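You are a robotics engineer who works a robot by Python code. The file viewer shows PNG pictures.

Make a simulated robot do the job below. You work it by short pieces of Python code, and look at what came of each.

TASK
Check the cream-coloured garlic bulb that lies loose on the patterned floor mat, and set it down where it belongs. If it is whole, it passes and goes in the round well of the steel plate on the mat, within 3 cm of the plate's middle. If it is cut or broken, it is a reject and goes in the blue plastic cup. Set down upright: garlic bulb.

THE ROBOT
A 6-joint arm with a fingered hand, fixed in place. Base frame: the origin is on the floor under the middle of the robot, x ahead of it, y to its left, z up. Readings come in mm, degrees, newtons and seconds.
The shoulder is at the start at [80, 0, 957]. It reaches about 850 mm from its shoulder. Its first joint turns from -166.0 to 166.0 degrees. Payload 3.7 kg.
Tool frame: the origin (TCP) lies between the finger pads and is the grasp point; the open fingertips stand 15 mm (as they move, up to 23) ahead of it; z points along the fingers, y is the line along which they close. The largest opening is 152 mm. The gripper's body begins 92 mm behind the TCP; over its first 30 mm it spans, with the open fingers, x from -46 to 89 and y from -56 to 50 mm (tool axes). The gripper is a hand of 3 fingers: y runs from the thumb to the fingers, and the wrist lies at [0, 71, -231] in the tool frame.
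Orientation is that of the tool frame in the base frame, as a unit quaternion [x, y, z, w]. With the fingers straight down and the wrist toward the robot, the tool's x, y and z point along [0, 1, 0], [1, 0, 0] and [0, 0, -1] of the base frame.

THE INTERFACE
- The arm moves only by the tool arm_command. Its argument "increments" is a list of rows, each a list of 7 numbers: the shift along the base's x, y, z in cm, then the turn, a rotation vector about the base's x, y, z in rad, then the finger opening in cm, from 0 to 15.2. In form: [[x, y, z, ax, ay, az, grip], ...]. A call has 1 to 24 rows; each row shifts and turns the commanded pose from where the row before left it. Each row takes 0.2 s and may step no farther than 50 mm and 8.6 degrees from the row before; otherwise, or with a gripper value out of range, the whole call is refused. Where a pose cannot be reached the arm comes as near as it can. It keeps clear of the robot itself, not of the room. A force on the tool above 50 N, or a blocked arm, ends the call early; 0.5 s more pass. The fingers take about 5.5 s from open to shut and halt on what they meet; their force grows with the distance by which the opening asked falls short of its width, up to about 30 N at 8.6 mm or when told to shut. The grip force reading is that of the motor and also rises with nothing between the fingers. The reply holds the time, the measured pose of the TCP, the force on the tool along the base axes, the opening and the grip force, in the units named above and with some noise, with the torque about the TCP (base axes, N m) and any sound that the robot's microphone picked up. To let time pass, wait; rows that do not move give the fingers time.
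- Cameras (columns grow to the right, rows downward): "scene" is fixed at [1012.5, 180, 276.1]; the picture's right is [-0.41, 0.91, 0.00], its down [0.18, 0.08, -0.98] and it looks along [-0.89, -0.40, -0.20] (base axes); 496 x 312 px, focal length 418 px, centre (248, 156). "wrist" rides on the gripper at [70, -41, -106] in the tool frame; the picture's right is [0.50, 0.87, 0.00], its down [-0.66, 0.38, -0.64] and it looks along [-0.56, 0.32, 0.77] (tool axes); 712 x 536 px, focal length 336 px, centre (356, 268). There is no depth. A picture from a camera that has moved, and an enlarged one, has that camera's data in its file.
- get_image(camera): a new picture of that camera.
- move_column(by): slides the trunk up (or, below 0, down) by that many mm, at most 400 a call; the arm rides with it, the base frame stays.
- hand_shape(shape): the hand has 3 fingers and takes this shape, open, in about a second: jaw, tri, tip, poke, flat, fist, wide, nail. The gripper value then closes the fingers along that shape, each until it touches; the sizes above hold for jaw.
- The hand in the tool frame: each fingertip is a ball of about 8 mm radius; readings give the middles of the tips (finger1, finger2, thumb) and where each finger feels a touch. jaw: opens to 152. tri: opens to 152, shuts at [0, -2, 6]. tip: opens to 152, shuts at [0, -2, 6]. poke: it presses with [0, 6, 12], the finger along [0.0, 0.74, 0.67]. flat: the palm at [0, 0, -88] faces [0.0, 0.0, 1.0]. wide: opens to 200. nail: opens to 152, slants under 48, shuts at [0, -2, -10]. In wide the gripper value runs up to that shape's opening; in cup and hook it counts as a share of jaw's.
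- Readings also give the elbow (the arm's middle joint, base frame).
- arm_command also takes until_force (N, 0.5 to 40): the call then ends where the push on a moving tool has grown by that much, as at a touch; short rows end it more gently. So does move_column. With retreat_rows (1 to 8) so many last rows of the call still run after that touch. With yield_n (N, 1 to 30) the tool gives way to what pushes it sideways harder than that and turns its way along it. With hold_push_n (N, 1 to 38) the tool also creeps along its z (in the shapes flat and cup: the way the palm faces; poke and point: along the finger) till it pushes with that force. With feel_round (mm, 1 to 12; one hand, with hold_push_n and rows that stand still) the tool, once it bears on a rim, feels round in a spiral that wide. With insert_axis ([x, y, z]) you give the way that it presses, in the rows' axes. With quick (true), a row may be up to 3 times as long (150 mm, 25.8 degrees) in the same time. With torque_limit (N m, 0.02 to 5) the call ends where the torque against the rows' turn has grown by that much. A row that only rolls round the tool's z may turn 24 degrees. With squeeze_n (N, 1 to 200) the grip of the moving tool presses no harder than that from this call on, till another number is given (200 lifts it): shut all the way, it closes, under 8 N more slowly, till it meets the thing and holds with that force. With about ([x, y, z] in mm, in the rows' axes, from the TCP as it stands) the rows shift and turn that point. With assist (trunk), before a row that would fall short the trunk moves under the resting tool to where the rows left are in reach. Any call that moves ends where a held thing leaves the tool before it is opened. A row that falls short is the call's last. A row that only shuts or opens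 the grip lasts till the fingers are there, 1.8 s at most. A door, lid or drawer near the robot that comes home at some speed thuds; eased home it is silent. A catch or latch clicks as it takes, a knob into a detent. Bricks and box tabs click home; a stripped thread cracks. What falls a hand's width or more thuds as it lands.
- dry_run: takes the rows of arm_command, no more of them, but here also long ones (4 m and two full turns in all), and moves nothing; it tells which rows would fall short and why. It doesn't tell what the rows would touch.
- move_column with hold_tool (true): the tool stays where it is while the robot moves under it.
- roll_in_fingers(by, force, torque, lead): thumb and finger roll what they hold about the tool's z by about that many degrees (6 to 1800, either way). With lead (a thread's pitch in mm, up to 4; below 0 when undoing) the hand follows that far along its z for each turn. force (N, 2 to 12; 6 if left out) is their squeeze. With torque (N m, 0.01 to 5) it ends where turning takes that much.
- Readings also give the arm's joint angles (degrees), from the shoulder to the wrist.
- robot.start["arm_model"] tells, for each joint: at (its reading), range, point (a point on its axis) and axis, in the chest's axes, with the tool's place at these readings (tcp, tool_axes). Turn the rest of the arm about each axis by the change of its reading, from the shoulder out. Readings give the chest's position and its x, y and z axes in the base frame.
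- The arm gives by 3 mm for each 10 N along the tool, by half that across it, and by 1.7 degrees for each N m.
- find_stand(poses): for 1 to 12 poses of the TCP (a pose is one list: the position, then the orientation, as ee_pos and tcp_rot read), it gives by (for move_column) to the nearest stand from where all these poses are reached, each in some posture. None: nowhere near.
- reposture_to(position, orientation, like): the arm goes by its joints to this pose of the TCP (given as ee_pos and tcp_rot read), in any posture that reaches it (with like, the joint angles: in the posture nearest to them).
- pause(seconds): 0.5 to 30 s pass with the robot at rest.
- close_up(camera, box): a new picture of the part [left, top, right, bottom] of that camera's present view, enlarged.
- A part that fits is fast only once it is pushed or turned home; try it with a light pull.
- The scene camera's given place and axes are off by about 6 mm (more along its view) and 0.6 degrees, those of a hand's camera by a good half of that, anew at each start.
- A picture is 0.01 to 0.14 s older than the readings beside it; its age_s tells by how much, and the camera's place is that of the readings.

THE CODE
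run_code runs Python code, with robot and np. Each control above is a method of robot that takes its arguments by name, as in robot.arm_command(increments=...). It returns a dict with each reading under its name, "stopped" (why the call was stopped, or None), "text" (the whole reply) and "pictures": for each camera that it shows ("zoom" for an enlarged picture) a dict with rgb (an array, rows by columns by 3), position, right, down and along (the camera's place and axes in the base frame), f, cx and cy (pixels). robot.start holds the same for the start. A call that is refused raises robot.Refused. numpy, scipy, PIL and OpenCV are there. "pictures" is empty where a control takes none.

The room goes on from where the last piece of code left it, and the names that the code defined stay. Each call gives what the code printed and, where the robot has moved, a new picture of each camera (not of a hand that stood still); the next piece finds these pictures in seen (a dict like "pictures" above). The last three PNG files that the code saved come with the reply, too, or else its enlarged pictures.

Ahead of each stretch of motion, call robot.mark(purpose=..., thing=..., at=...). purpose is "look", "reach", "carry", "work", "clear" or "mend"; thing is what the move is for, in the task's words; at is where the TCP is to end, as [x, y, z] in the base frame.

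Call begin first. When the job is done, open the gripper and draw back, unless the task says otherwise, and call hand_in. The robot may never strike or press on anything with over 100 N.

Request:
begin()

```text
The code runs in /workdir/runs/start0.
t: 0.0
ee_pos: [297.8, 37.8, 275.5]
tcp_rot: [0.707, 0.707, 0.0, -0.001]
wrist_force: [0.1, -0.7, 1.2]
torque: [0.0, -0.04, 0.01]
width: 151.8
grasp_force: 0.1
shape: jaw
fingertips: [[73.1, 42.1, 6.0], [-72.6, 41.3, 5.4], [0.0, -83.3, 5.7]]
joint angles: [-7.6, 2.7, 0.0, 69.8, 5.3, -112.2, 7.8]
elbow: [132.9, 6.5, 615.8]
trunk travel left (down, up): [-318.0, 522.0]
chest position: [-0.1, -0.4, 957.6]
chest axes: [[1.0, -0.0002, 0.0], [0.0002, 1.0, 0.0], [0.0, 0.0, 1.0]]
at 0 s; pictures: scene, wrist
```

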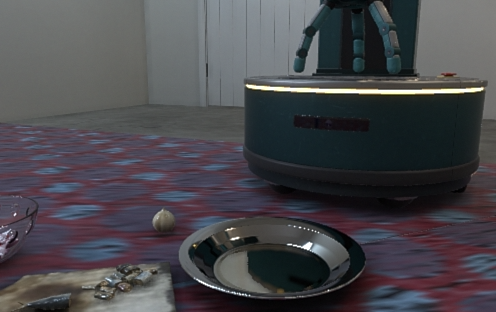

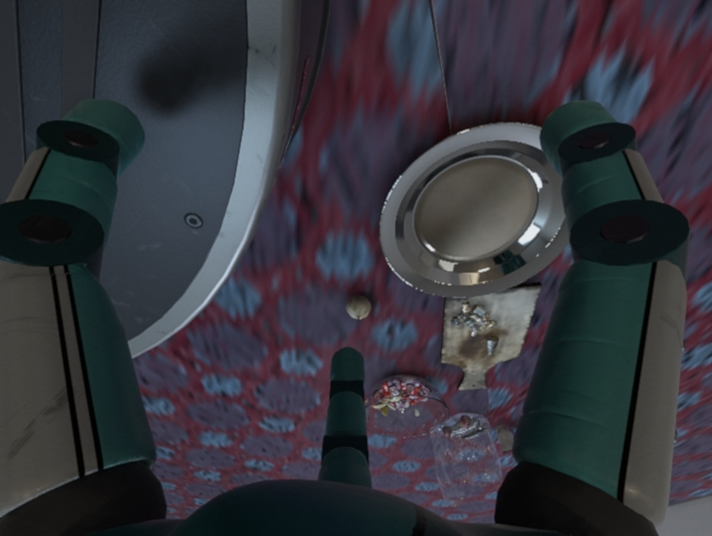

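```python
print(robot.start.keys())
for k,v in robot.start['pictures'].items():
    print(k, {a:(b if a!='rgb' else b.shape) for a,b in v.items()})
print(robot.start['arm_model'])
r=robot.close_up(camera='scene', box=[134,196,194,244])
r2=robot.close_up(camera='wrist', box=[325,275,395,335])
r3=robot.close_up(camera='wrist', box=[340,270,580,520])
```

```text
dict_keys(['stopped', 'text', 't', 'ee_pos', 'tcp_rot', 'wrist_force', 'torque', 'width', 'grasp_force', 'shape', 'fingertips', 'joint angles', 'elbow', 'trunk travel left (down, up)', 'chest position', 'chest axes', 'pictures', 'arm_model'])
scene {'position': array([1012.5,  180. ,  276.1]), 'right': array([-0.4112,  0.9115,  0.    ]), 'down': array([ 0.1816,  0.0819, -0.98  ]), 'along': array([-0.8933, -0.403 , -0.1992]), 'f': 417.7, 'cx': 248.0, 'cy': 156.0, 'age_s': 0.095, 'rgb': (312, 496, 3)}
wrist {'position': array([258.5, 108.5, 379.8]), 'right': array([0.8657, 0.5005, 0.001 ]), 'down': array([ 0.3823, -0.6626,  0.6441]), 'along': array([ 0.3229, -0.5572, -0.765 ]), 'f': 336.1, 'cx': 356.0, 'cy': 268.0, 'age_s': 0.095, 'rgb': (536, 712, 3)}
{'at': [-7.63, 2.75, 0.0, 69.78, 5.27, -112.18, 7.83], 'range': [[-164.0, 164.0], [-66.0, 124.0], [0.0, 0.0], [2.0, 147.0], [-164.0, 164.0], [-115.0, 55.0], [-172.0, 172.0]], 'point': [[80.0, 0.0, 98.3], [80.0, 0.0, 0.1], [84.9, 0.6, -102.2], [130.9, 6.8, -339.2], [199.7, 16.0, -397.8], [367.9, 38.6, -451.2], [322.9, 38.6, -504.8]], 'axis': [[0.0, 0.0, -1.0], [0.1329, -0.9911, 0.0], [0.0, 0.0, 0.0], [0.1329, -0.9911, 0.0], [0.9454, 0.1267, -0.3003], [0.1049, -0.9906, -0.0877], [-0.6426, -0.0002, -0.7662]], 'slides': [False, False, False, False, False, False, False], 'tcp': [297.3, 38.6, -681.8], 'tool_axes': [[-0.0006, 1.0, 0.0002], [1.0, 0.0006, 0.0003], [0.0003, 0.0002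, -1.0]]}
at 0 s; pictures: 002_zoom.png, 003_zoom.png, 004_zoom.png
```

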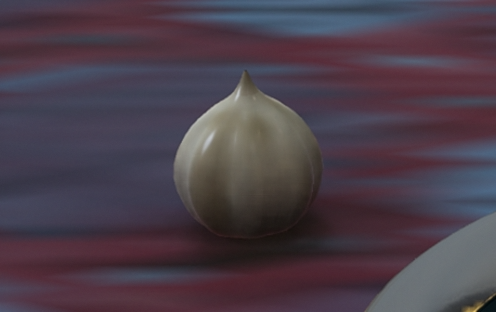

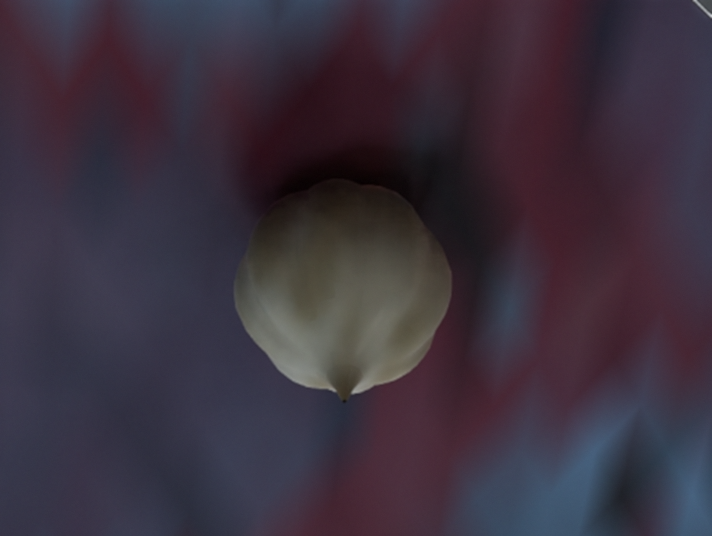

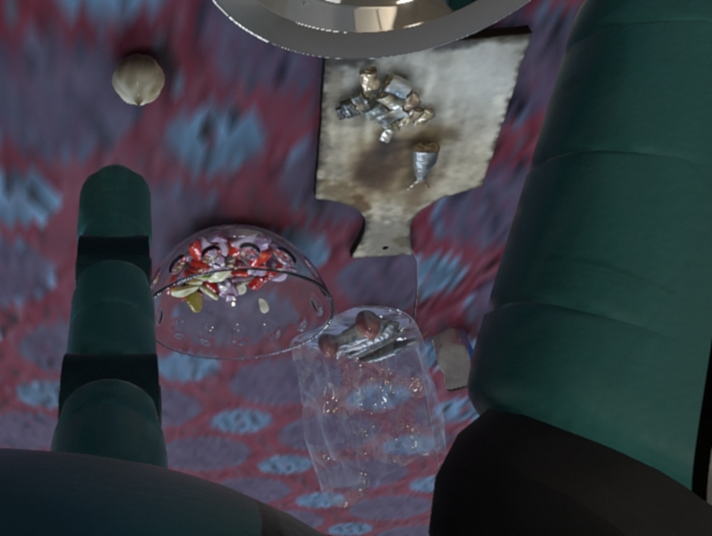

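```python
def ray(p,u,v):
    d=p['along']+p['right']*(u-p['cx'])/p['f']+p['down']*(v-p['cy'])/p['f']
    return np.array(p['position'],float), d/np.linalg.norm(d)
def onz(p,u,v,z):
    o,d=ray(p,u,v); return o+d*(z-o[2])/d[2]
def tri(rs):
    A=np.zeros((3,3));b=np.zeros(3)
    for o,d in rs:
        M=np.eye(3)-np.outer(d,d);A+=M;b+=M@o
    x=np.linalg.solve(A,b)
    return x,[np.linalg.norm(np.cross(x-o,d)) for o,d in rs]
def proj(p,X):
    d=np.array(X,float)-p['position']; z=d@p['along']
    return np.array([p['cx']+p['f']*(d@p['right'])/z,p['cy']+p['f']*(d@p['down'])/z])
zs=r['pictures']['zoom']; zw=r2['pictures']['zoom']
for z in (zs,zw): print({a:(b if a!='rgb' else b.shape) for a,b in z.items()})
print('tip',tri([ray(zs,246,68),ray(zw,344,402)]))
c,e=tri([ray(zs,248.5,166),ray(zw,343,286)]);print('centre',c,e)
print('diam',149/zs['f']*np.linalg.norm(c-zs['position']),217/zw['f']*np.linalg.norm(c-zw['position']))
r4=robot.close_up(camera='scene', box=[168,190,378,312])
r5=robot.close_up(camera='wrist', box=[360,110,620,310])
r6=robot.close_up(camera='scene', box=[0,150,250,312])
```

```text
{'position': array([1012.5,  180. ,  276.1]), 'right': array([-0.4112,  0.9115,  0.    ]), 'down': array([ 0.1816,  0.0819, -0.98  ]), 'along': array([-0.8933, -0.403 , -0.1992]), 'f': 2715.3, 'cx': 794.0, 'cy': -260.0, 'age_s': 0.095, 'rgb': (312, 496, 3)}
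{'position': array([258.5, 108.5, 379.8]), 'right': array([0.8657, 0.5005, 0.001 ]), 'down': array([ 0.3823, -0.6626,  0.6441]), 'along': array([ 0.3229, -0.5572, -0.765 ]), 'f': 3002.7, 'cx': 320.3, 'cy': -62.5, 'age_s': 0.095, 'rgb': (536, 712, 3)}
tip (array([ 454.99780178, -224.47930353,   48.41804515]), [np.float64(4.628942235774182), np.float64(4.628942235774202)])
centre [ 455.09080223 -224.77074378   21.62600506] [np.float64(4.653306864568249), np.float64(4.653306864568216)]
diam 40.29806710766092 38.10437387531915
at 0 s; pictures: 005_zoom.png, 006_zoom.png, 007_zoom.png
```

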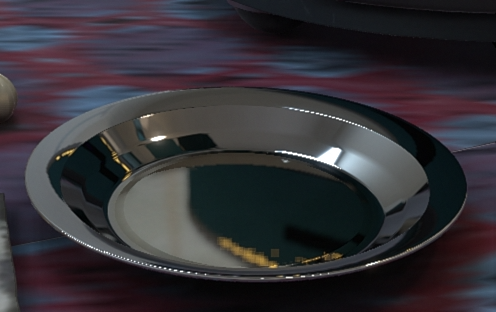

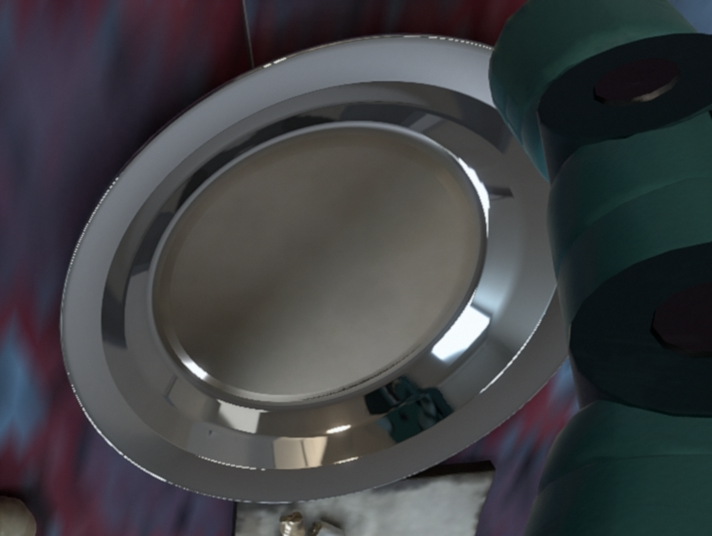

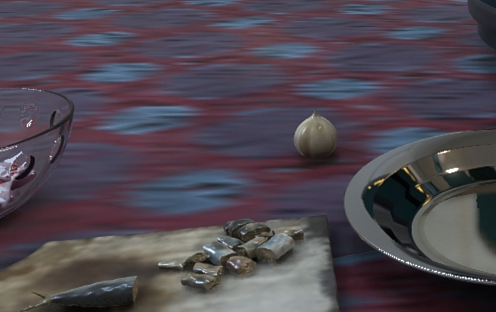

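```python
ps=r4['pictures']['zoom']; pw=r5['pictures']['zoom']
from scipy.optimize import least_squares
from scipy.spatial.transform import Rotation as Rot
def circ(P):
    P=np.array(P);A=np.c_[2*P[:,0],2*P[:,1],np.ones(len(P))];s=np.linalg.lstsq(A,(P[:,:2]**2).sum(1),rcond=None)[0]
    R=np.sqrt(s[2]+s[0]**2+s[1]**2);return np.round([s[0],s[1],R,np.std(np.linalg.norm(P[:,:2]-s[:2],axis=1))],1)
rim_s=[(25,187),(60,132),(150,96),(235,87),(330,97),(420,133),(467,192),(420,246),(340,272),(260,281),(170,274),(70,237)]
rim_w=[(61,320),(78,240),(118,175),(180,115),(265,64),(400,34),(480,42),(555,378),(480,441),(380,487),(270,502),(160,478),(90,418)]
well_s=[(107,212),(150,168),(240,151),(330,166),(384,212),(360,248),(135,250)]
well_w=[(149,295),(190,195),(270,138),(350,122),(440,148),(489,228),(450,325),(370,385),(270,408),(190,377)]
for z in (0,5,10,15,20,25,30,35,40):
    print(z,'rim',circ([onz(ps,*q,z) for q in rim_s]),circ([onz(pw,*q,z) for q in rim_w]),'well',circ([onz(ps,*q,z) for q in well_s]),circ([onz(pw,*q,z) for q in well_w]))
for z in (15,18,21,24,27): print(z,onz(zs,248.5,166,z),onz(zw,343,286,z))
w0=robot.start['pictures']['wrist']
for n,q,z in [('bowl',(405,392),10),('board c',(444,298),10),('board c2',(443,361),10),('base edge',(275,170),260),('base edge',(220,290),260),('base edge',(135,358),260)]:
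    print(n,onz(w0,*q,z))
```

```text
0 rim [433.8 -41.2 145.3   2.6] [ 5.271e+02 -2.250e+01  1.342e+02  4.000e-01] well [491.1 -18.2  82.4   1.3] [506.6 -12.5  79.3   0.8]
5 rim [444.2 -37.2 142.7   2.5] [ 5.236e+02 -2.080e+01  1.324e+02  4.000e-01] well [500.5 -14.6  80.9   1.3] [503.3 -10.9  78.2   0.8]
10 rim [454.7 -33.2 140.1   2.5] [ 5.201e+02 -1.900e+01  1.307e+02  4.000e-01] well [510.  -11.   79.4   1.3] [500.   -9.3  77.2   0.8]
15 rim [465.2 -29.2 137.4   2.5] [ 5.165e+02 -1.730e+01  1.289e+02  4.000e-01] well [519.4  -7.4  77.9   1.2] [496.8  -7.7  76.1   0.8]
20 rim [475.7 -25.2 134.8   2.4] [ 5.130e+02 -1.560e+01  1.271e+02  4.000e-01] well [528.9  -3.9  76.4   1.2] [493.5  -6.1  75.1   0.8]
25 rim [486.2 -21.2 132.2   2.4] [ 5.094e+02 -1.390e+01  1.254e+02  4.000e-01] well [ 5.383e+02 -3.000e-01  7.500e+01  1.200e+00] [490.2  -4.5  74.    0.8]
30 rim [496.7 -17.2 129.6   2.3] [ 5.059e+02 -1.210e+01  1.236e+02  4.000e-01] well [547.8   3.3  73.5   1.2] [487.   -2.9  73.    0.7]
35 rim [507.1 -13.2 126.9   2.3] [ 5.024e+02 -1.040e+01  1.218e+02  4.000e-01] well [557.2   6.9  72.    1.1] [483.7  -1.4  72.    0.7]
40 rim [517.6  -9.2 124.3   2.2] [ 4.988e+02 -8.700e+00  1.201e+02  4.000e-01] well [566.6  10.5  70.5   1.1] [4.805e+02 2.000e-01 7.090e+01 7.000e-01]
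15 [ 433.85790094 -244.08375124   15.        ] [ 456.06665382 -224.63265976   15.        ]
18 [ 440.50641223 -239.21109228   18.        ] [ 454.44192805 -221.89308197   18.        ]
21 [ 447.15492351 -234.33843332   21.        ] [ 452.81720228 -219.15350417   21.        ]
24 [ 453.8034348  -229.46577437   24.        ] [ 451.19247651 -216.41392638   24.        ]
27 [ 460.45194609 -224.59311541   27.        ] [ 449.56775073 -213.67434858   27.        ]
bowl [ 672.44267839 -402.61298441   10.        ]
board c [ 563.69429227 -145.24961293   10.        ]
board c2 [ 670.07389963 -276.72961583   10.        ]
base edge [258.85140837  47.58235228 260.        ]
base edge [258.10676027 -24.52667605 260.        ]
base edge [ 229.42497562 -106.33246609  260.        ]
at 0 s; pictures: none, as the robot has not moved
```

```python
np.set_printoptions(suppress=True,precision=1)
R0=Rot.from_matrix(np.array([[0,1,0],[1,0,0],[0,0,-1.]]).T)
def Q(yaw): return (Rot.from_euler('z',yaw,degrees=True)*R0).as_quat()
for yaw in (0,90,120,135,150):
    poses=[list(map(float,list(p)+list(Q(yaw)))) for p in ([453,-222,30],[453,-222,100],[503,-11,100],[503,-11,32])]
    print(yaw,robot.find_stand(poses=poses)['text'])
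p0=np.array(robot.start['ee_pos'])
for yaw in (120,135):
    n=18
    d=(np.array([453,-222,400])-p0)/10/n
    rows=[[*map(float,d),0,0,float(np.radians(yaw)/n),10]]*n
    print(yaw,robot.dry_run(increments=rows)['text'])
rb=robot.close_up(camera='scene', box=[240,0,496,160])
```

```text
0 by: None
90 by: None
120 by: None
135 by: None
150 by: None
120 every row is in reach
fingertips at the last pose, as now bent (base frame): [[368.0, -221.0, 394.0], [494.0, -148.0, 394.0], [494.0, -293.0, 394.0]]
135 every row is in reach
fingertips at the last pose, as now bent (base frame): [[371.0, -243.0, 394.0], [474.0, -139.0, 394.0], [511.0, -280.0, 394.0]]
at 0 s; pictures: scene, wrist, 015_zoom.png
```

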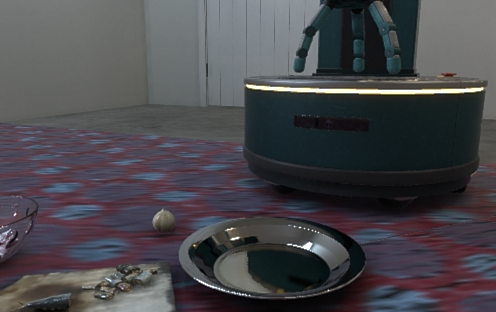

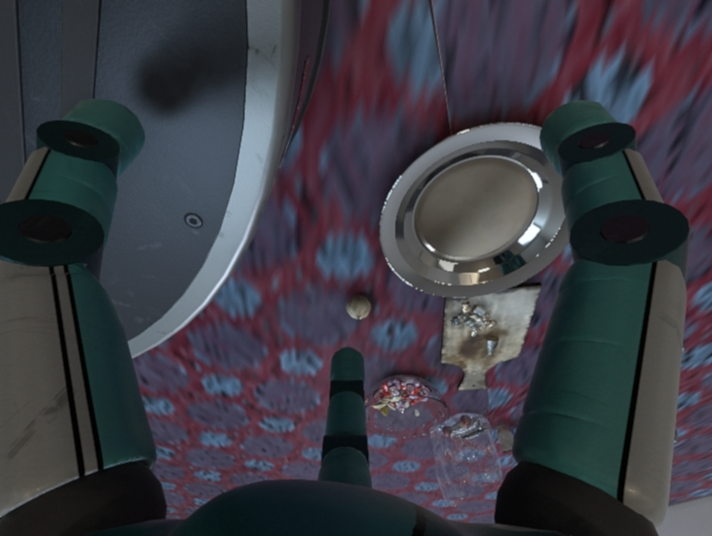

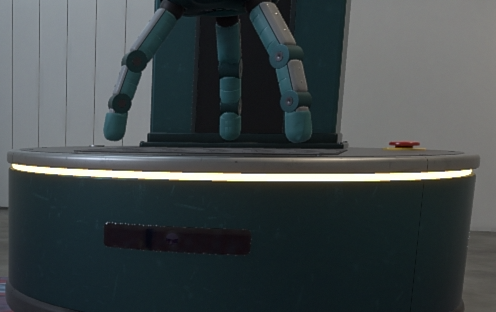

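```python
for yaw in (0,60,90,120,150,180,-120):
    out=[]
    for p in ([453,-222,30],[453,-222,100],[453,-222,300],[503,-11,100],[503,-11,32]):
        out.append(robot.find_stand(poses=[list(map(float,list(p)+list(Q(yaw))))])['text'])
    print(yaw,out)
```

```text
0 ['by: None', 'by: None', 'by: None', 'by: None', 'by: None']
60 ['by: None', 'by: -300.0', 'by: -200.0', 'by: -300.0', 'by: None']
90 ['by: -300.0', 'by: -300.0', 'by: -200.0', 'by: -300.0', 'by: None']
120 ['by: None', 'by: -300.0', 'by: -200.0', 'by: -300.0', 'by: -300.0']
150 ['by: None', 'by: None', 'by: None', 'by: -300.0', 'by: None']
180 ['by: None', 'by: -300.0', 'by: -200.0', 'by: None', 'by: None']
-120 ['by: None', 'by: -300.0', 'by: -200.0', 'by: -300.0', 'by: -300.0']
at 0 s; pictures: scene, wrist
```

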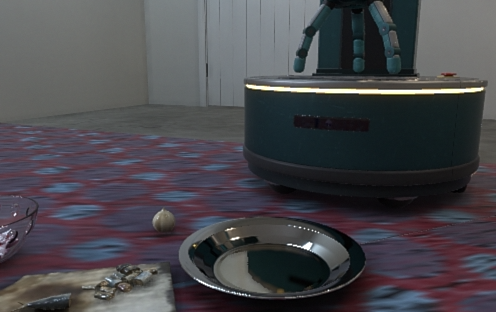

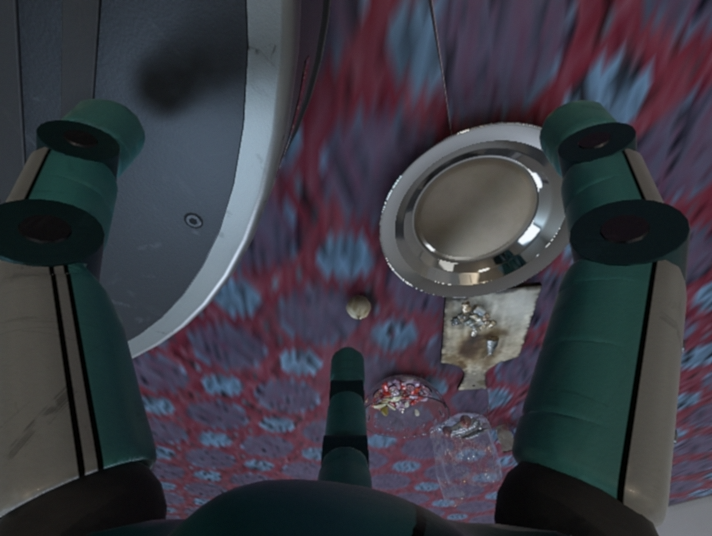

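```python
M=robot.start['arm_model']
at=np.array(M['at']);pts=np.array(M['point']);axs=np.array(M['axis']);rng=np.array(M['range'])
TA=np.array(M['tool_axes']).T
def fk(q,all=False):
    R=np.eye(3);t=np.zeros(3);J=[]
    for i in range(7):
        J.append(R@pts[i]+t)
        if i==2: continue
        Ri=Rot.from_rotvec(axs[i]/np.linalg.norm(axs[i])*np.radians(q[i]-at[i])).as_matrix()
        t=R@(pts[i]-Ri@pts[i])+t;R=R@Ri
    if all: return np.array(J)
    return R@np.array(M['tcp'])+t,R@TA
idx=[0,1,3,4,5,6]
def ik(p,Rm,cz,q0):
    def f(x):
        q=np.zeros(7);q[idx]=x;P,R=fk(q)
        return np.r_[P+[0,0,cz]-p,300*Rot.from_matrix(R@Rm.T).as_rotvec()]
    s=least_squares(f,np.clip(np.array(q0)[idx],rng[idx,0]+.1,rng[idx,1]-.1),bounds=(rng[idx,0],rng[idx,1]))
    q=np.zeros(7);q[idx]=s.x;return q,np.linalg.norm(s.fun)
def RM(yaw): return Rot.from_quat(Q(yaw)).as_matrix()
for yaw in (75,90,100,110,120,135):
    q=at.copy();print('yaw',yaw)
    for s in np.linspace(0,1,17)[1:]:
        q,e=ik(p0+(np.array([453,-222,420])-p0)*s,RM(yaw*s),957.6,q)
        if yaw==100 or s==1: print('  ',round(s,2),q,round(e,1))
    for p in ([453,-222,30],[453,-222,100],[503,-11,100],[503,-11,32]):
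        q,e=ik(np.array(p),RM(yaw),957.6-315,q);print('   ',p,q,round(e,1))
```

```text
yaw 75
   1.0 [ 21.5  21.3   0.   76.  -39.7 -91.5 -99.6] 0.0
    [453, -222, 30] [ 21.5  23.9   0.   55.2 -40.9 -77.5 -87.8] 0.0
    [453, -222, 100] [ 21.5  21.3   0.   74.9 -39.7 -90.6 -98.9] 0.0
    [503, -11, 100] [  -7.4   26.1    0.    66.9  -38.3 -106.6  -74.4] 0.0
    [503, -11, 32] [ -7.4  30.1   0.   44.7 -36.5 -92.  -63.2] 0.0
yaw 90
   1.0 [  22.1   18.     0.    81.2  -36.9  -83.3 -112.9] 0.0
    [453, -222, 30] [  22.1   19.8    0.    61.8  -39.5  -69.5 -101.8] 0.0
    [453, -222, 100] [  22.1   17.9    0.    80.1  -36.9  -82.4 -112.2] 0.0
    [503, -11, 100] [ -8.   22.6   0.   72.8 -40.2 -99.3 -87.3] 0.0
    [503, -11, 32] [ -8.   25.3   0.   53.2 -39.6 -86.3 -76.5] 0.0
yaw 100
   0.06 [  -5.6    3.6    0.    70.8   -0.5 -114.4   -0.7] 0.0
   0.12 [  -3.8    4.5    0.    71.2   -6.2 -115.    -9.3] 3.3
   0.19 [  -2.     5.3    0.    71.9  -11.8 -115.   -18.2] 5.8
   0.25 [  -0.2    5.9    0.    73.3  -17.3 -115.   -27.1] 5.4
   0.31 [   1.3    6.4    0.    75.3  -22.4 -115.   -36. ] 2.0
   0.38 [   2.9    6.9    0.    76.9  -27.1 -113.9  -44.8] 0.0
   0.44 [   4.6    7.5    0.    78.2  -31.1 -111.6  -53.3] 0.0
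   0.5 [   6.4    8.1    0.    79.4  -34.4 -108.8  -61.5] 0.0
   0.56 [   8.2    8.8    0.    80.5  -37.  -105.5  -69.4] 0.0
   0.62 [  10.1    9.5    0.    81.6  -38.8 -101.9  -77.2] 0.0
   0.69 [ 12.1  10.2   0.   82.5 -39.9 -98.  -84.7] 0.0
   0.75 [ 14.2  11.1   0.   83.3 -40.1 -93.9 -92.2] 0.0
   0.81 [ 16.3  12.    0.   83.9 -39.6 -89.8 -99.6] 0.0
   0.88 [  18.5   13.2    0.    84.3  -38.3  -85.7 -107. ] 0.0
   0.94 [  20.7   14.5    0.    84.4  -36.3  -81.7 -114.6] 0.0
   1.0 [  22.9   16.     0.    84.1  -33.5  -77.9 -122.3] 0.0
    [453, -222, 30] [  22.9   17.5    0.    65.4  -37.   -63.8 -111.8] 0.0
    [453, -222, 100] [  22.9   16.     0.    83.1  -33.6  -77.  -121.7] 0.0
    [503, -11, 100] [ -8.1  20.2   0.   76.6 -40.1 -94.  -95.8] 0.0
    [503, -11, 32] [ -8.1  22.4   0.   58.1 -40.5 -81.5 -85.3] 0.0
yaw 110
   1.0 [  24.1   14.3    0.    86.6  -28.9  -72.9 -132.4] 0.0
    [453, -222, 30] [  24.1   15.6    0.    68.3  -32.9  -58.3 -122.8] 0.0
    [453, -222, 100] [  24.1   14.3    0.    85.6  -29.1  -72.  -131.9] 0.0
    [503, -11, 100] [  -7.9   18.     0.    80.1  -39.   -88.5 -104.4] 0.0
    [503, -11, 32] [ -7.9  19.7   0.   62.4 -40.3 -76.2 -94.2] 0.0
yaw 120
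   1.0 [  25.5   12.9    0.    88.6  -23.1  -68.5 -143.3] 0.0
    [453, -222, 30] [  25.5   14.     0.    70.6  -27.1  -53.2 -135.2] 0.0
    [453, -222, 100] [  25.5   12.9    0.    87.5  -23.2  -67.5 -142.9] 0.0
    [503, -11, 100] [  -7.4   15.9    0.    83.2  -36.7  -82.9 -113.3] 0.0
    [503, -11, 32] [  -7.4   17.3    0.    66.2  -39.   -70.6 -103.5] 0.0
yaw 135
   1.0 [  28.1   11.6    0.    90.5  -12.1  -63.8 -161.5] 0.0
    [453, -222, 30] [  28.1   12.5    0.    72.8  -14.7  -47.5 -156.8] 0.0
    [453, -222, 100] [  28.1   11.5    0.    89.5  -12.2  -62.8 -161.2] 0.0
    [503, -11, 100] [  -5.9   13.1    0.    87.3  -31.1  -74.9 -127.7] 0.0
    [503, -11, 32] [  -6.    14.1    0.    70.9  -34.4  -62.  -118.8] 0.0
at 0 s; pictures: none, as the robot has not moved
```

```python
s0=robot.start['pictures']['scene']
for z in (235,240,245,250,255):
    print(z,circ([onz(w0,*q,z) for q in [(292,20),(288,110),(275,180),(250,240),(215,292),(175,332),(135,358)]]), onz(w0,292,20,z))
def dbase(P,Rb=270,H=250):
    r=np.hypot(P[0],P[1]);return np.hypot(max(r-Rb,0),max(P[2]-H,0))
for yaw in (80,90,100,110,120):
  for by in (-250,-270,-285,-300):
    q=np.array([22,18,0,70,-37,-70,-105.]);o=[]
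    for p in ([453,-222,30],[503,-11,32]):
        q,e=ik(np.array(p),RM(yaw),957.6+by,q);J=fk(q,True)+[0,0,957.6+by]
        dm=min(dbase(J[4]+(J[5]-J[4])*s) for s in np.linspace(0,1,20))
        o.append(f'q4 {q[3]:.0f} e {e:.1f} elbow {J[3]} {dbase(J[3]):.0f} fore {dm:.0f}')
    print(yaw,by,o)
for yaw in (80,90,95,100,105,110,115,120):
    print(yaw,[robot.find_stand(poses=[list(map(float,list(p)+list(Q(yaw))))])['text'] for p in ([453,-222,30],[503,-11,32],[453,-222,45],[503,-11,45])])
```

```text
235 [-26.2  -6.  287.7   1. ] [244.   89.4 235. ]
240 [-16.4  -2.1 277.8   1. ] [244.5  90.1 240. ]
245 [ -6.6   1.9 267.9   1. ] [245.   90.7 245. ]
250 [  3.3   5.8 257.9   0.9] [245.5  91.4 250. ]
255 [ 13.1   9.8 248.    0.9] [246.  92. 255.]
80 -250 ['q4 13 e 2.1 elbow [296.6 -85.9 455.8] 209 fore 148', 'q4 13 e 15.4 elbow [317.5  31.1 462. ] 218 fore 162']
80 -270 ['q4 37 e 0.0 elbow [258.8 -70.8 403.4] 153 fore 104', 'q4 13 e 3.4 elbow [324.1  32.6 448.7] 206 fore 158']
80 -285 ['q4 45 e 0.0 elbow [246.1 -65.8 379.7] 130 fore 86', 'q4 30 e 0.0 elbow [297.3  29.2 408.7] 161 fore 127']
80 -300 ['q4 52 e 0.0 elbow [237.5 -62.4 359.3] 109 fore 72', 'q4 40 e 0.0 elbow [281.5  27.1 381.2] 132 fore 107']
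90 -250 ['q4 29 e 0.0 elbow [263.1 -74.3 427.2] 177 fore 118', 'q4 13 e 8.3 elbow [314.5  32.5 459.3] 214 fore 157']
90 -270 ['q4 43 e 0.0 elbow [240.5 -65.1 391.4] 141 fore 89', 'q4 28 e 0.0 elbow [293.8  30.1 421. ] 173 fore 128']
90 -285 ['q4 51 e 0.0 elbow [230.5 -61.1 370.4] 120 fore 73', 'q4 39 e 0.0 elbow [274.8  27.4 391.6] 142 fore 106']
90 -300 ['q4 57 e 0.0 elbow [223.2 -58.1 351.3] 101 fore 60', 'q4 47 e 0.0 elbow [263.7  25.9 369. ] 119 fore 90']
100 -250 ['q4 37 e 0.0 elbow [242.2 -68.6 413.2] 163 fore 101', 'q4 13 e 1.1 elbow [311.5  32.9 456.6] 211 fore 152']
100 -270 ['q4 49 e 0.0 elbow [225.1 -61.4 382.9] 133 fore 77', 'q4 38 e 0.0 elbow [269.1  26.9 402.6] 153 fore 106']
100 -285 ['q4 55 e 0.0 elbow [216.6 -57.8 363.3] 113 fore 63', 'q4 46 e 0.0 elbow [256.3  25.1 379.3] 129 fore 89']
100 -300 ['q4 61 e 0.0 elbow [210.3 -55.1 345. ] 95 fore 50', 'q4 53 e 0.0 elbow [247.4  23.8 359.1] 109 fore 75']
110 -250 ['q4 43 e 0.0 elbow [226.6 -65.4 404.4] 154 fore 90', 'q4 31 e 0.0 elbow [272.5  26.7 424.9] 175 fore 118']
110 -270 ['q4 53 e 0.0 elbow [212.2 -59.  376.6] 127 fore 69', 'q4 44 e 0.0 elbow [250.1  23.6 390.6] 141 fore 90']
110 -285 ['q4 58 e 0.0 elbow [204.6 -55.6 357.8] 108 fore 55', 'q4 51 e 0.0 elbow [239.8  22.2 369.8] 120 fore 75']
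110 -300 ['q4 64 e 0.0 elbow [198.9 -53.1 340.2] 90 fore 43', 'q4 57 e 0.0 elbow [232.4  21.1 350.9] 101 fore 62']
120 -250 ['q4 46 e 0.0 elbow [214.4 -64.  398.5] 148 fore 82', 'q4 39 e 0.0 elbow [251.1  22.1 411.1] 161 fore 101']
120 -270 ['q4 55 e 0.0 elbow [201.5 -57.9 372.1] 122 fore 63', 'q4 50 e 0.0 elbow [233.9  19.9 381.6] 132 fore 78']
120 -285 ['q4 61 e 0.0 elbow [194.7 -54.6 353.9] 104 fore 51', 'q4 56 e 0.0 elbow [225.2  18.8 362.3] 112 fore 64']
120 -300 ['q4 66 e 0.0 elbow [189.4 -52.1 336.6] 87 fore 39', 'q4 61 e 0.0 elbow [218.7  17.9 344.3] 94 fore 51']
80 ['by: -300.0', 'by: None', 'by: -300.0', 'by: None']
90 ['by: -300.0', 'by: None', 'by: -300.0', 'by: -300.0']
95 ['by: -300.0', 'by: None', 'by: -300.0', 'by: -300.0']
100 ['by: -300.0', 'by: -300.0', 'by: -300.0', 'by: -300.0']
105 ['by: -300.0', 'by: -300.0', 'by: -300.0', 'by: -300.0']
110 ['by: -300.0', 'by: -300.0', 'by: -300.0', 'by: -300.0']
115 ['by: -300.0', 'by: -300.0', 'by: -300.0', 'by: -300.0']
120 ['by: None', 'by: -300.0', 'by: -300.0', 'by: -300.0']
at 0 s; pictures: scene, wrist
```

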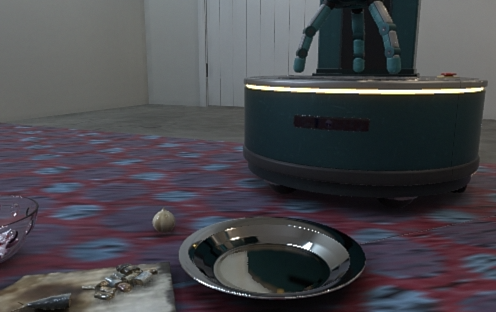

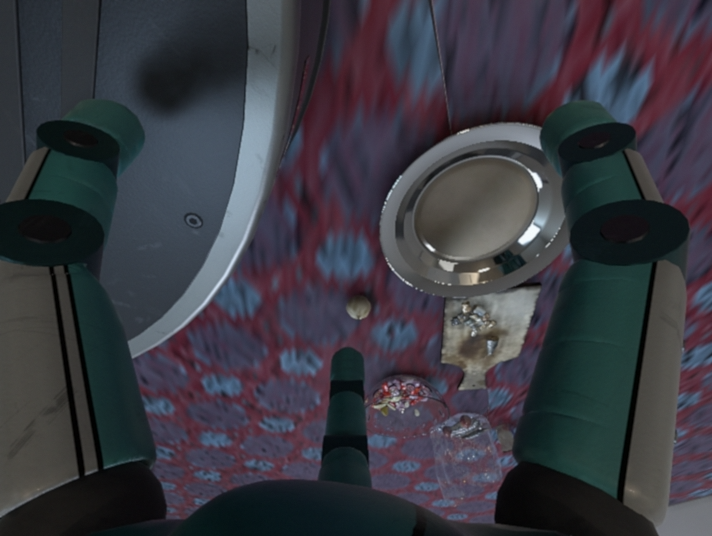

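```python
def ss(s): return s*s*(3-2*s)
def mkrows(P,Y,G):
    P=np.array(P,float);return [[*map(float,(P[i+1]-P[i])/10),0.,0.,float(np.radians(Y[i+1]-Y[i])),float(G[i+1])] for i in range(len(P)-1)]
n=19
S=np.linspace(0,1,n+1)
goal=np.array([451,-235,385.])
P=np.array([[*(p0[:2]+(goal[:2]-p0[:2])*ss(s**1.3)),p0[2]+(goal[2]-p0[2])*(0.5*s+0.5*ss(s))] for s in S])
Y=105*ss(S);G=15.2-(15.2-8.0)*np.clip((S-0.1)/0.8,0,1)
q=at.copy()
for p,y in zip(P,Y):
    q,e=ik(p,RM(y),957.6,q);print(p,round(y),q,round(e,1))
rows=mkrows(P,Y,G)
print(np.diff(Y).max(),robot.dry_run(increments=rows)['text'])
```

```text
[297.8  37.8 275.5] 0 [  -7.5    2.9    0.    69.6    5.2 -112.1    7.7] 0.0
[298.   37.4 278.8] 1 [  -7.6    2.6    0.    70.6    4.7 -113.     7. ] 0.0
[299.1  35.5 283. ] 3 [  -7.8    2.5    0.    71.8    3.2 -114.2    4.8] 0.0
[301.4  31.5 287.8] 7 [  -7.8    2.5    0.    72.6    0.6 -115.     0.9] 1.6
[305.1  24.8 293.3] 12 [  -7.6    2.7    0.    72.8   -3.1 -115.    -4.7] 5.8
[310.4  15.3 299.3] 18 [  -6.9    2.9    0.    73.5   -7.8 -115.   -12. ] 8.6
[317.3   3.  305.7] 25 [  -5.8    3.1    0.    74.8  -13.3 -115.   -20.7] 8.7
[325.8 -12.1 312.5] 32 [  -4.5    3.2    0.    76.9  -19.3 -115.   -30.6] 4.9
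[335.8 -29.8 319.5] 40 [  -2.9    3.4    0.    79.1  -25.2 -114.   -41.1] 0.0
[347.  -49.9 326.7] 48 [  -0.5    3.8    0.    80.3  -30.6 -110.5  -51.9] 0.0
[359.4 -71.8 333.8] 57 [   2.3    4.3    0.    81.3  -34.9 -105.7  -62.5] 0.0
[372.4 -95.1 341. ] 65 [   5.5    5.     0.    82.   -37.9 -100.1  -72.8] 0.0
[ 385.9 -119.1  348. ] 73 [  9.    6.    0.   82.2 -39.6 -93.9 -82.5] 0.0
[ 399.4 -143.1  354.8] 80 [ 12.5   7.3   0.   82.  -40.  -87.7 -91.6] 0.0
[ 412.4 -166.3  361.2] 87 [  15.9    8.9    0.    81.3  -39.3  -81.9 -100.1] 0.0
[ 424.5 -187.8  367.2] 93 [  19.    10.8    0.    80.1  -37.8  -76.8 -107.7] 0.0
[ 435.  -206.6  372.7] 98 [  21.6   12.6    0.    78.7  -35.9  -72.6 -114.3] 0.0
[ 443.4 -221.5  377.5] 102 [  23.6   14.3    0.    77.4  -34.   -69.6 -119.5] 0.0
[ 449.  -231.4  381.7] 104 [  24.9   15.5    0.    76.6  -32.6  -67.8 -123. ] 0.0
[ 451. -235.  385.] 105 [  25.3   15.9    0.    76.7  -32.   -67.6 -124.5] 0.0
8.281819507216788 would fall short: row 4, 5, 6 (row 4: joint 5 at its end (1 is at the shoulder); short by 10.0 mm and 5.0 degrees; another posture of the arm reaches the last pose; with assist the robot looks for a place from which the rows are in reach)
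fingertips at the last pose, as now bent (base frame): [[369.0, -213.0, 379.0], [510.0, -175.0, 379.0], [472.0, -315.0, 379.0]]
at 0 s; pictures: scene, wrist
```

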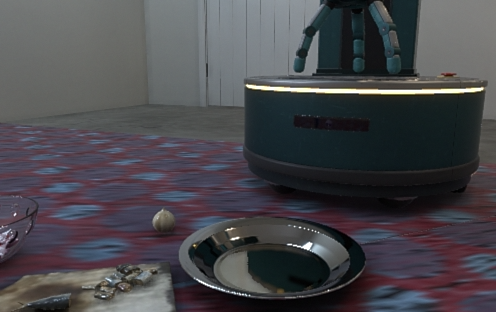

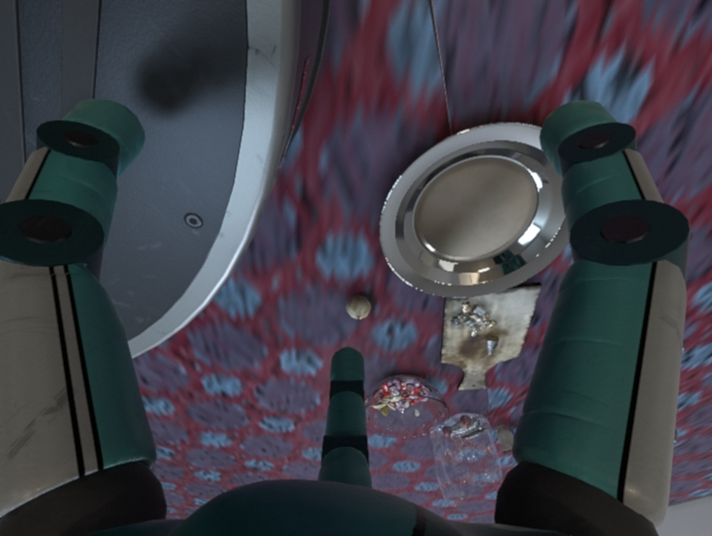

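```python
n=18
S=np.linspace(0,1,n+1)
def trap(n,a=2):
    v=np.minimum(1,np.minimum(np.arange(1,n+1),np.arange(n,0,-1))/(a+1));return np.r_[0,np.cumsum(v)/v.sum()]
T=trap(n)
P=np.array([[*(p0[:2]+(goal[:2]-p0[:2])*t),p0[2]+(goal[2]-p0[2])*(0.35*t+0.65*t*t)] for t in T])
Y=105*T;G=15.2-(15.2-8.0)*np.clip((T-0.2)/0.75,0,1)
q=at.copy()
for p,y in zip(P,Y):
    q,e=ik(p,RM(y),957.6,q);print(p,round(y),q,round(e,1))
rows=mkrows(P,Y,G)
print(np.diff(Y).max(),robot.dry_run(increments=rows)['text'])
```

```text
[297.8  37.8 275.5] 0 [  -7.5    2.9    0.    69.6    5.2 -112.1    7.7] 0.0
[301.   32.1 276.3] 2 [  -6.8    3.3    0.    69.2    3.2 -112.4    4.8] 0.0
[307.4  20.7 278.2] 7 [  -5.5    4.1    0.    68.7   -0.7 -112.8   -1.1] 0.0
[316.9   3.7 281.4] 13 [  -3.7    5.2    0.    68.1   -6.6 -112.7   -9.8] 0.0
[326.5 -13.4 285.2] 20 [  -1.9    6.2    0.    67.7  -12.2 -112.1  -18.4] 0.0
[336.1 -30.4 289.5] 26 [  -0.1    7.     0.    67.7  -17.6 -110.7  -27. ] 0.0
[345.7 -47.5 294.4] 33 [   1.6    7.7    0.    67.9  -22.6 -108.8  -35.4] 0.0
[355.2 -64.5 299.9] 39 [   3.4    8.3    0.    68.4  -27.1 -106.4  -43.6] 0.0
[364.8 -81.6 305.9] 46 [   5.3    8.8    0.    69.1  -31.  -103.5  -51.6] 0.0
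[374.4 -98.6 312.5] 52 [   7.2    9.3    0.    70.   -34.3 -100.1  -59.5] 0.0
[ 384.  -115.7  319.6] 59 [  9.2   9.7   0.   71.  -36.9 -96.4 -67.3] 0.0
[ 393.6 -132.7  327.3] 66 [ 11.3  10.2   0.   72.1 -38.8 -92.4 -75. ] 0.0
[ 403.1 -149.8  335.5] 72 [ 13.5  10.7   0.   73.2 -39.9 -88.1 -82.7] 0.0
[ 412.7 -166.8  344.3] 79 [ 15.7  11.4   0.   74.2 -40.2 -83.8 -90.6] 0.0
[ 422.3 -183.9  353.6] 85 [ 18.1  12.2   0.   75.2 -39.5 -79.4 -98.6] 0.0
[ 431.9 -200.9  363.5] 92 [  20.5   13.2    0.    75.9  -38.   -75.2 -106.9] 0.0
[ 441.4 -217.9  374. ] 98 [  22.9   14.4    0.    76.5  -35.5  -71.2 -115.5] 0.0
[ 447.8 -229.3  381.3] 103 [  24.5   15.4    0.    76.6  -33.3  -68.7 -121.5] 0.0
[ 451. -235.  385.] 105 [  25.3   15.9    0.    76.7  -32.   -67.6 -124.5] 0.0
6.5625 every row is in reach
fingertips at the last pose, as now bent (base frame): [[369.0, -213.0, 379.0], [510.0, -175.0, 379.0], [473.0, -316.0, 379.0]]
at 0 s; pictures: scene, wrist
```

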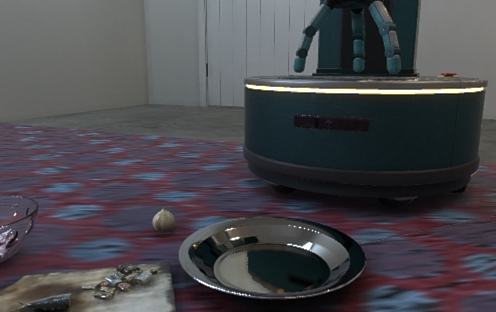

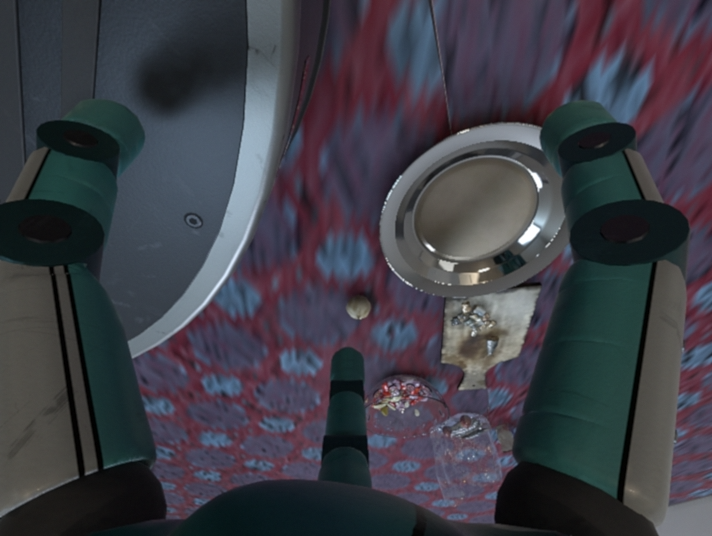

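```python
robot.mark(purpose='reach',thing='garlic bulb',at=[453,-222,30])
a=robot.arm_command(increments=rows);print(a['text'])
if a['stopped'] is None and np.linalg.norm(np.array(a['ee_pos'])-goal)<8:
    b=robot.move_column(by=-280);print(b['text'])
from PIL import Image
if 'wrist' in a['pictures']: Image.fromarray(a['pictures']['wrist']['rgb']).save('high.png')
```

```text
t: 4.2
ee_pos: [451.0, -234.3, 384.7]
tcp_rot: [-0.131, 0.991, -0.002, -0.001]
wrist_force: [0.1, -0.1, 0.5]
torque: [0.0, -0.03, 0.0]
width: 79.2
grasp_force: 0.0
shape: jaw
fingertips: [[40.9, 23.6, 5.5], [-40.9, 24.3, 6.3], [0.2, -47.7, 6.2]]
joint angles: [25.0, 15.8, 0.0, 76.9, -32.4, -67.7, -124.3]
elbow: [194.9, -55.5, 639.6]
joints allow a turn about the tool's z of: [110.0, -30.0]
trunk travel left (down, up): [-318.0, 522.0]
chest position: [-0.1, -0.5, 957.6]
chest axes: [[1.0, 0.0, 0.0], [0.0, 1.0, 0.0001], [0.0, -0.0001, 1.0]]
t: 7.9
ee_pos: [452.0, -235.3, 106.4]
tcp_rot: [-0.13, 0.991, -0.002, -0.001]
wrist_force: [-1.0, -1.0, 0.5]
torque: [0.03, -0.03, 0.01]
width: 79.5
grasp_force: 0.0
shape: jaw
fingertips: [[40.9, 23.6, 5.5], [-40.9, 24.3, 6.3], [0.2, -47.7, 6.2]]
joint angles: [25.1, 15.7, 0.0, 77.2, -32.3, -67.9, -124.4]
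elbow: [194.3, -53.4, 358.6]
trunk travel left (down, up): [-38.0, 802.0]
chest position: [0.6, -0.3, 677.2]
chest axes: [[1.0, 0.0, -0.0001], [0.0, 1.0, 0.0001], [0.0001, -0.0001, 1.0]]
at 8 s; pictures: scene, wrist
```

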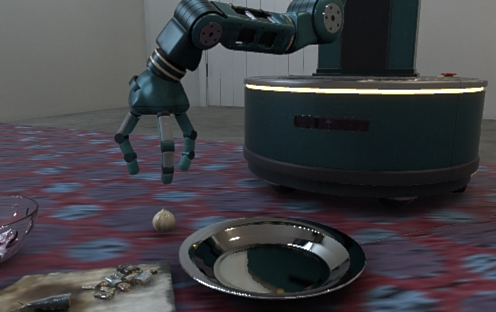

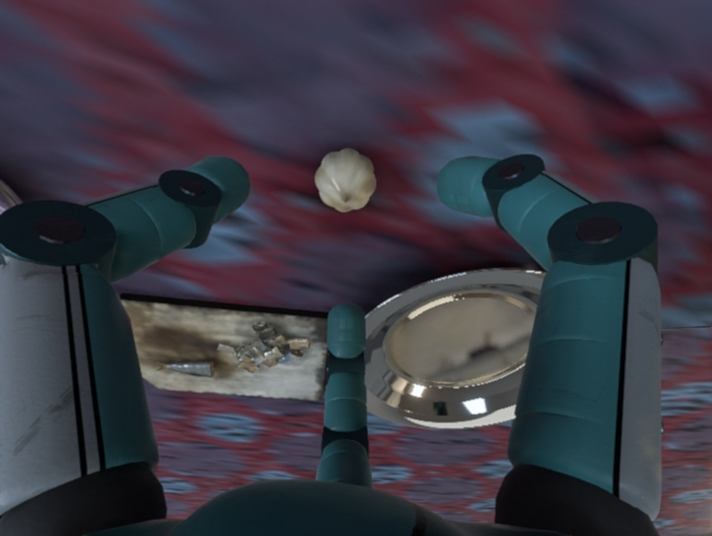

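```python
w1=seen['wrist'];s1=seen['scene']
zw1=robot.close_up(camera='wrist',box=[286,135,406,225])['pictures']['zoom']
zs1=robot.close_up(camera='scene',box=[85,140,245,240])['pictures']['zoom']
pw1=robot.close_up(camera='wrist',box=[345,255,585,435])['pictures']['zoom']
print({a:(b if a!='rgb' else b.shape) for a,b in zw1.items()})
```

```text
{'position': array([ 394.1, -290.3,  211.9]), 'right': array([-0.7,  0.7, -0. ]), 'down': array([0.5, 0.5, 0.6]), 'along': array([ 0.5,  0.5, -0.8]), 'f': 1994.4, 'cx': 415.3, 'cy': 790.1, 'age_s': 0.095, 'rgb': (536, 712, 3)}
at 8 s; pictures: 093_zoom.png, 094_zoom.png, 095_zoom.png
```

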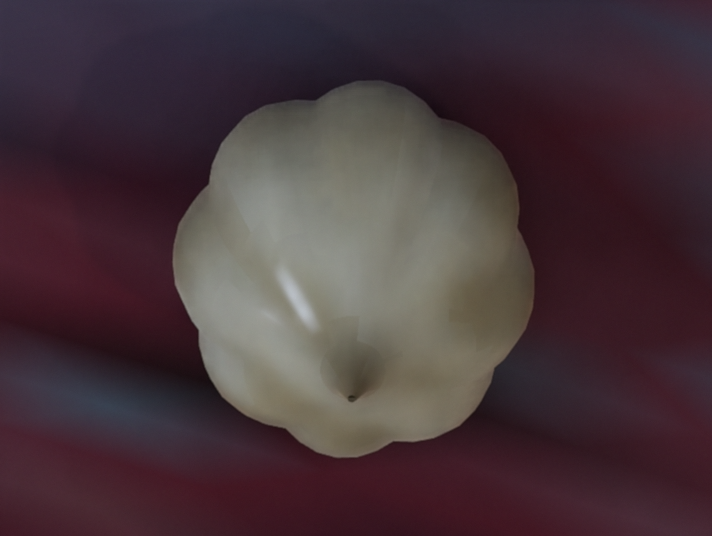

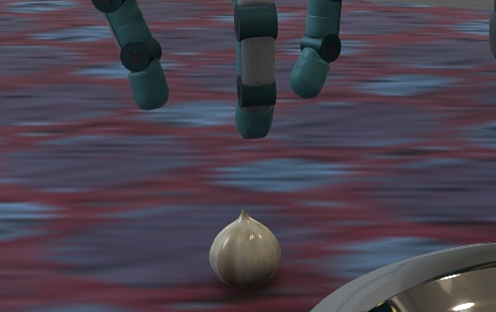

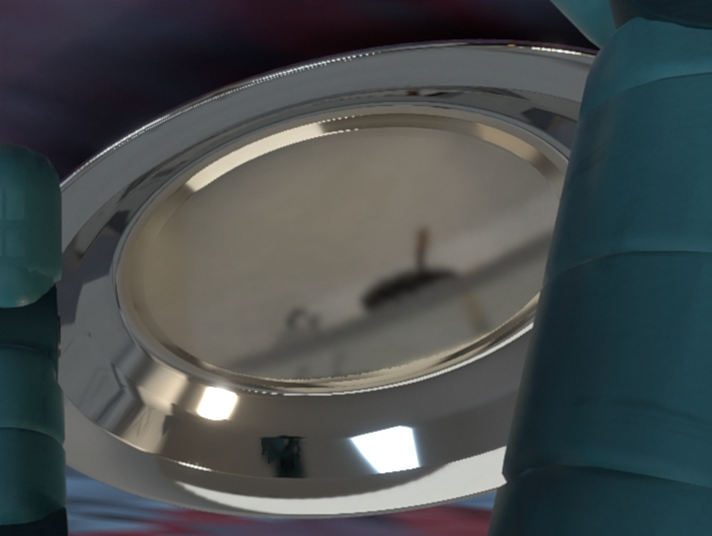

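```python
print('tip ww',tri([ray(zw1,352,398),ray(zw,344,402)]))
print('tip ws',tri([ray(zw1,352,398),ray(zs,246,68)]))
print('tip all',tri([ray(zw1,352,398),ray(zs,246,68),ray(zw,344,402)]))
print('c ww',tri([ray(zw1,354,271),ray(zw,343,286)]))
print('c ws',tri([ray(zw1,354,271),ray(zs,248.5,166)]))
for z in (15,18,21,24): print(z,onz(zw1,354,271,z))
c=onz(zw1,354,271,20)
print('diam',np.linalg.norm(onz(zw1,173,258,20)-onz(zw1,535,285,20)))
Rb=Rot.from_quat(b['tcp_rot']).as_matrix()
for t in b['fingertips']:
    X=np.array(b['ee_pos'])+Rb@np.array(t);print(X,proj(zs1,X),proj(w1,X))
rim1=[(62,181),(130,134),(220,92),(320,59),(440,40),(520,42),(595,52),(70,467),(150,497),(250,516),(350,517),(450,502),(500,488)]
for z in (25,30,35,40): print(z,circ([onz(pw1,*q,z) for q in rim1]),circ([onz(pw,*q,z) for q in rim_w]))
```

```text
tip ww (array([ 462. , -228.8,   38.6]), [np.float64(3.5853647896409844), np.float64(3.585364789641014)])
tip ws (array([ 458.4, -229.8,   51.9]), [np.float64(3.418553224135048), np.float64(3.418553224135051)])
tip all (array([ 457.9, -227.5,   47.4]), [np.float64(5.585995185186152), np.float64(4.862657787240883), np.float64(6.468180613012931)])
c ww (array([ 462.4, -229.2,   10.8]), [np.float64(3.6090875252371077), np.float64(3.6090875252372068)])
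c ws (array([ 459. , -230. ,   25.3]), [np.float64(3.44548557219164), np.float64(3.4454855721918296)])
15 [ 464.7 -229.6   15. ]
18 [ 463.6 -230.5   18. ]
21 [ 462.5 -231.4   21. ]
24 [ 461.4 -232.4   24. ]
diam 37.33876439451135
[ 406.4 -223.1  100.9] [298.2 100.7] [464.5 190.9]
[ 485.2 -201.3   99.9] [248.7 140.3] [353.4 320.3]
[ 464.1 -281.5  100.4] [149.8 114. ] [237.1 188.5]
25 [517.1 -14.1 126.    0.8] [509.4 -13.9 125.4   0.4]
30 [513.8 -21.5 122.6   0.7] [505.9 -12.1 123.6   0.4]
35 [510.5 -28.9 119.2   0.7] [502.4 -10.4 121.8   0.4]
40 [507.2 -36.3 115.9   0.7] [498.8  -8.7 120.1   0.4]
at 8 s; pictures: none, as the robot has not moved
```

```python
zf=robot.close_up(camera='wrist',box=[180,130,520,385])['pictures']['zoom']
import cv2
im=zf['rgb'].copy()
tips1=[np.array(b['ee_pos'])+Rb@np.array(t) for t in b['fingertips']]
def ball(p,X,r):
    d=X-p['position'];d/=np.linalg.norm(d);u=np.cross(d,[0,0,1.]);u/=np.linalg.norm(u);v=np.cross(d,u)
    return np.array([proj(p,X+r*(u*np.cos(t)+v*np.sin(t))) for t in np.linspace(0,2*np.pi,40)])
for X in tips1: cv2.polylines(im,[ball(zf,X,8).astype(np.int32)],True,(255,255,0),1)
Image.fromarray(im).save('ov.png')
im=zs1['rgb'].copy()
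for X in tips1: cv2.polylines(im,[ball(zs1,X,8).astype(np.int32)],True,(255,255,0),1)
Image.fromarray(im).resize((992,624)).save('ov2.png')
```

```text
at 8 s; pictures: ov.png, ov2.png
```

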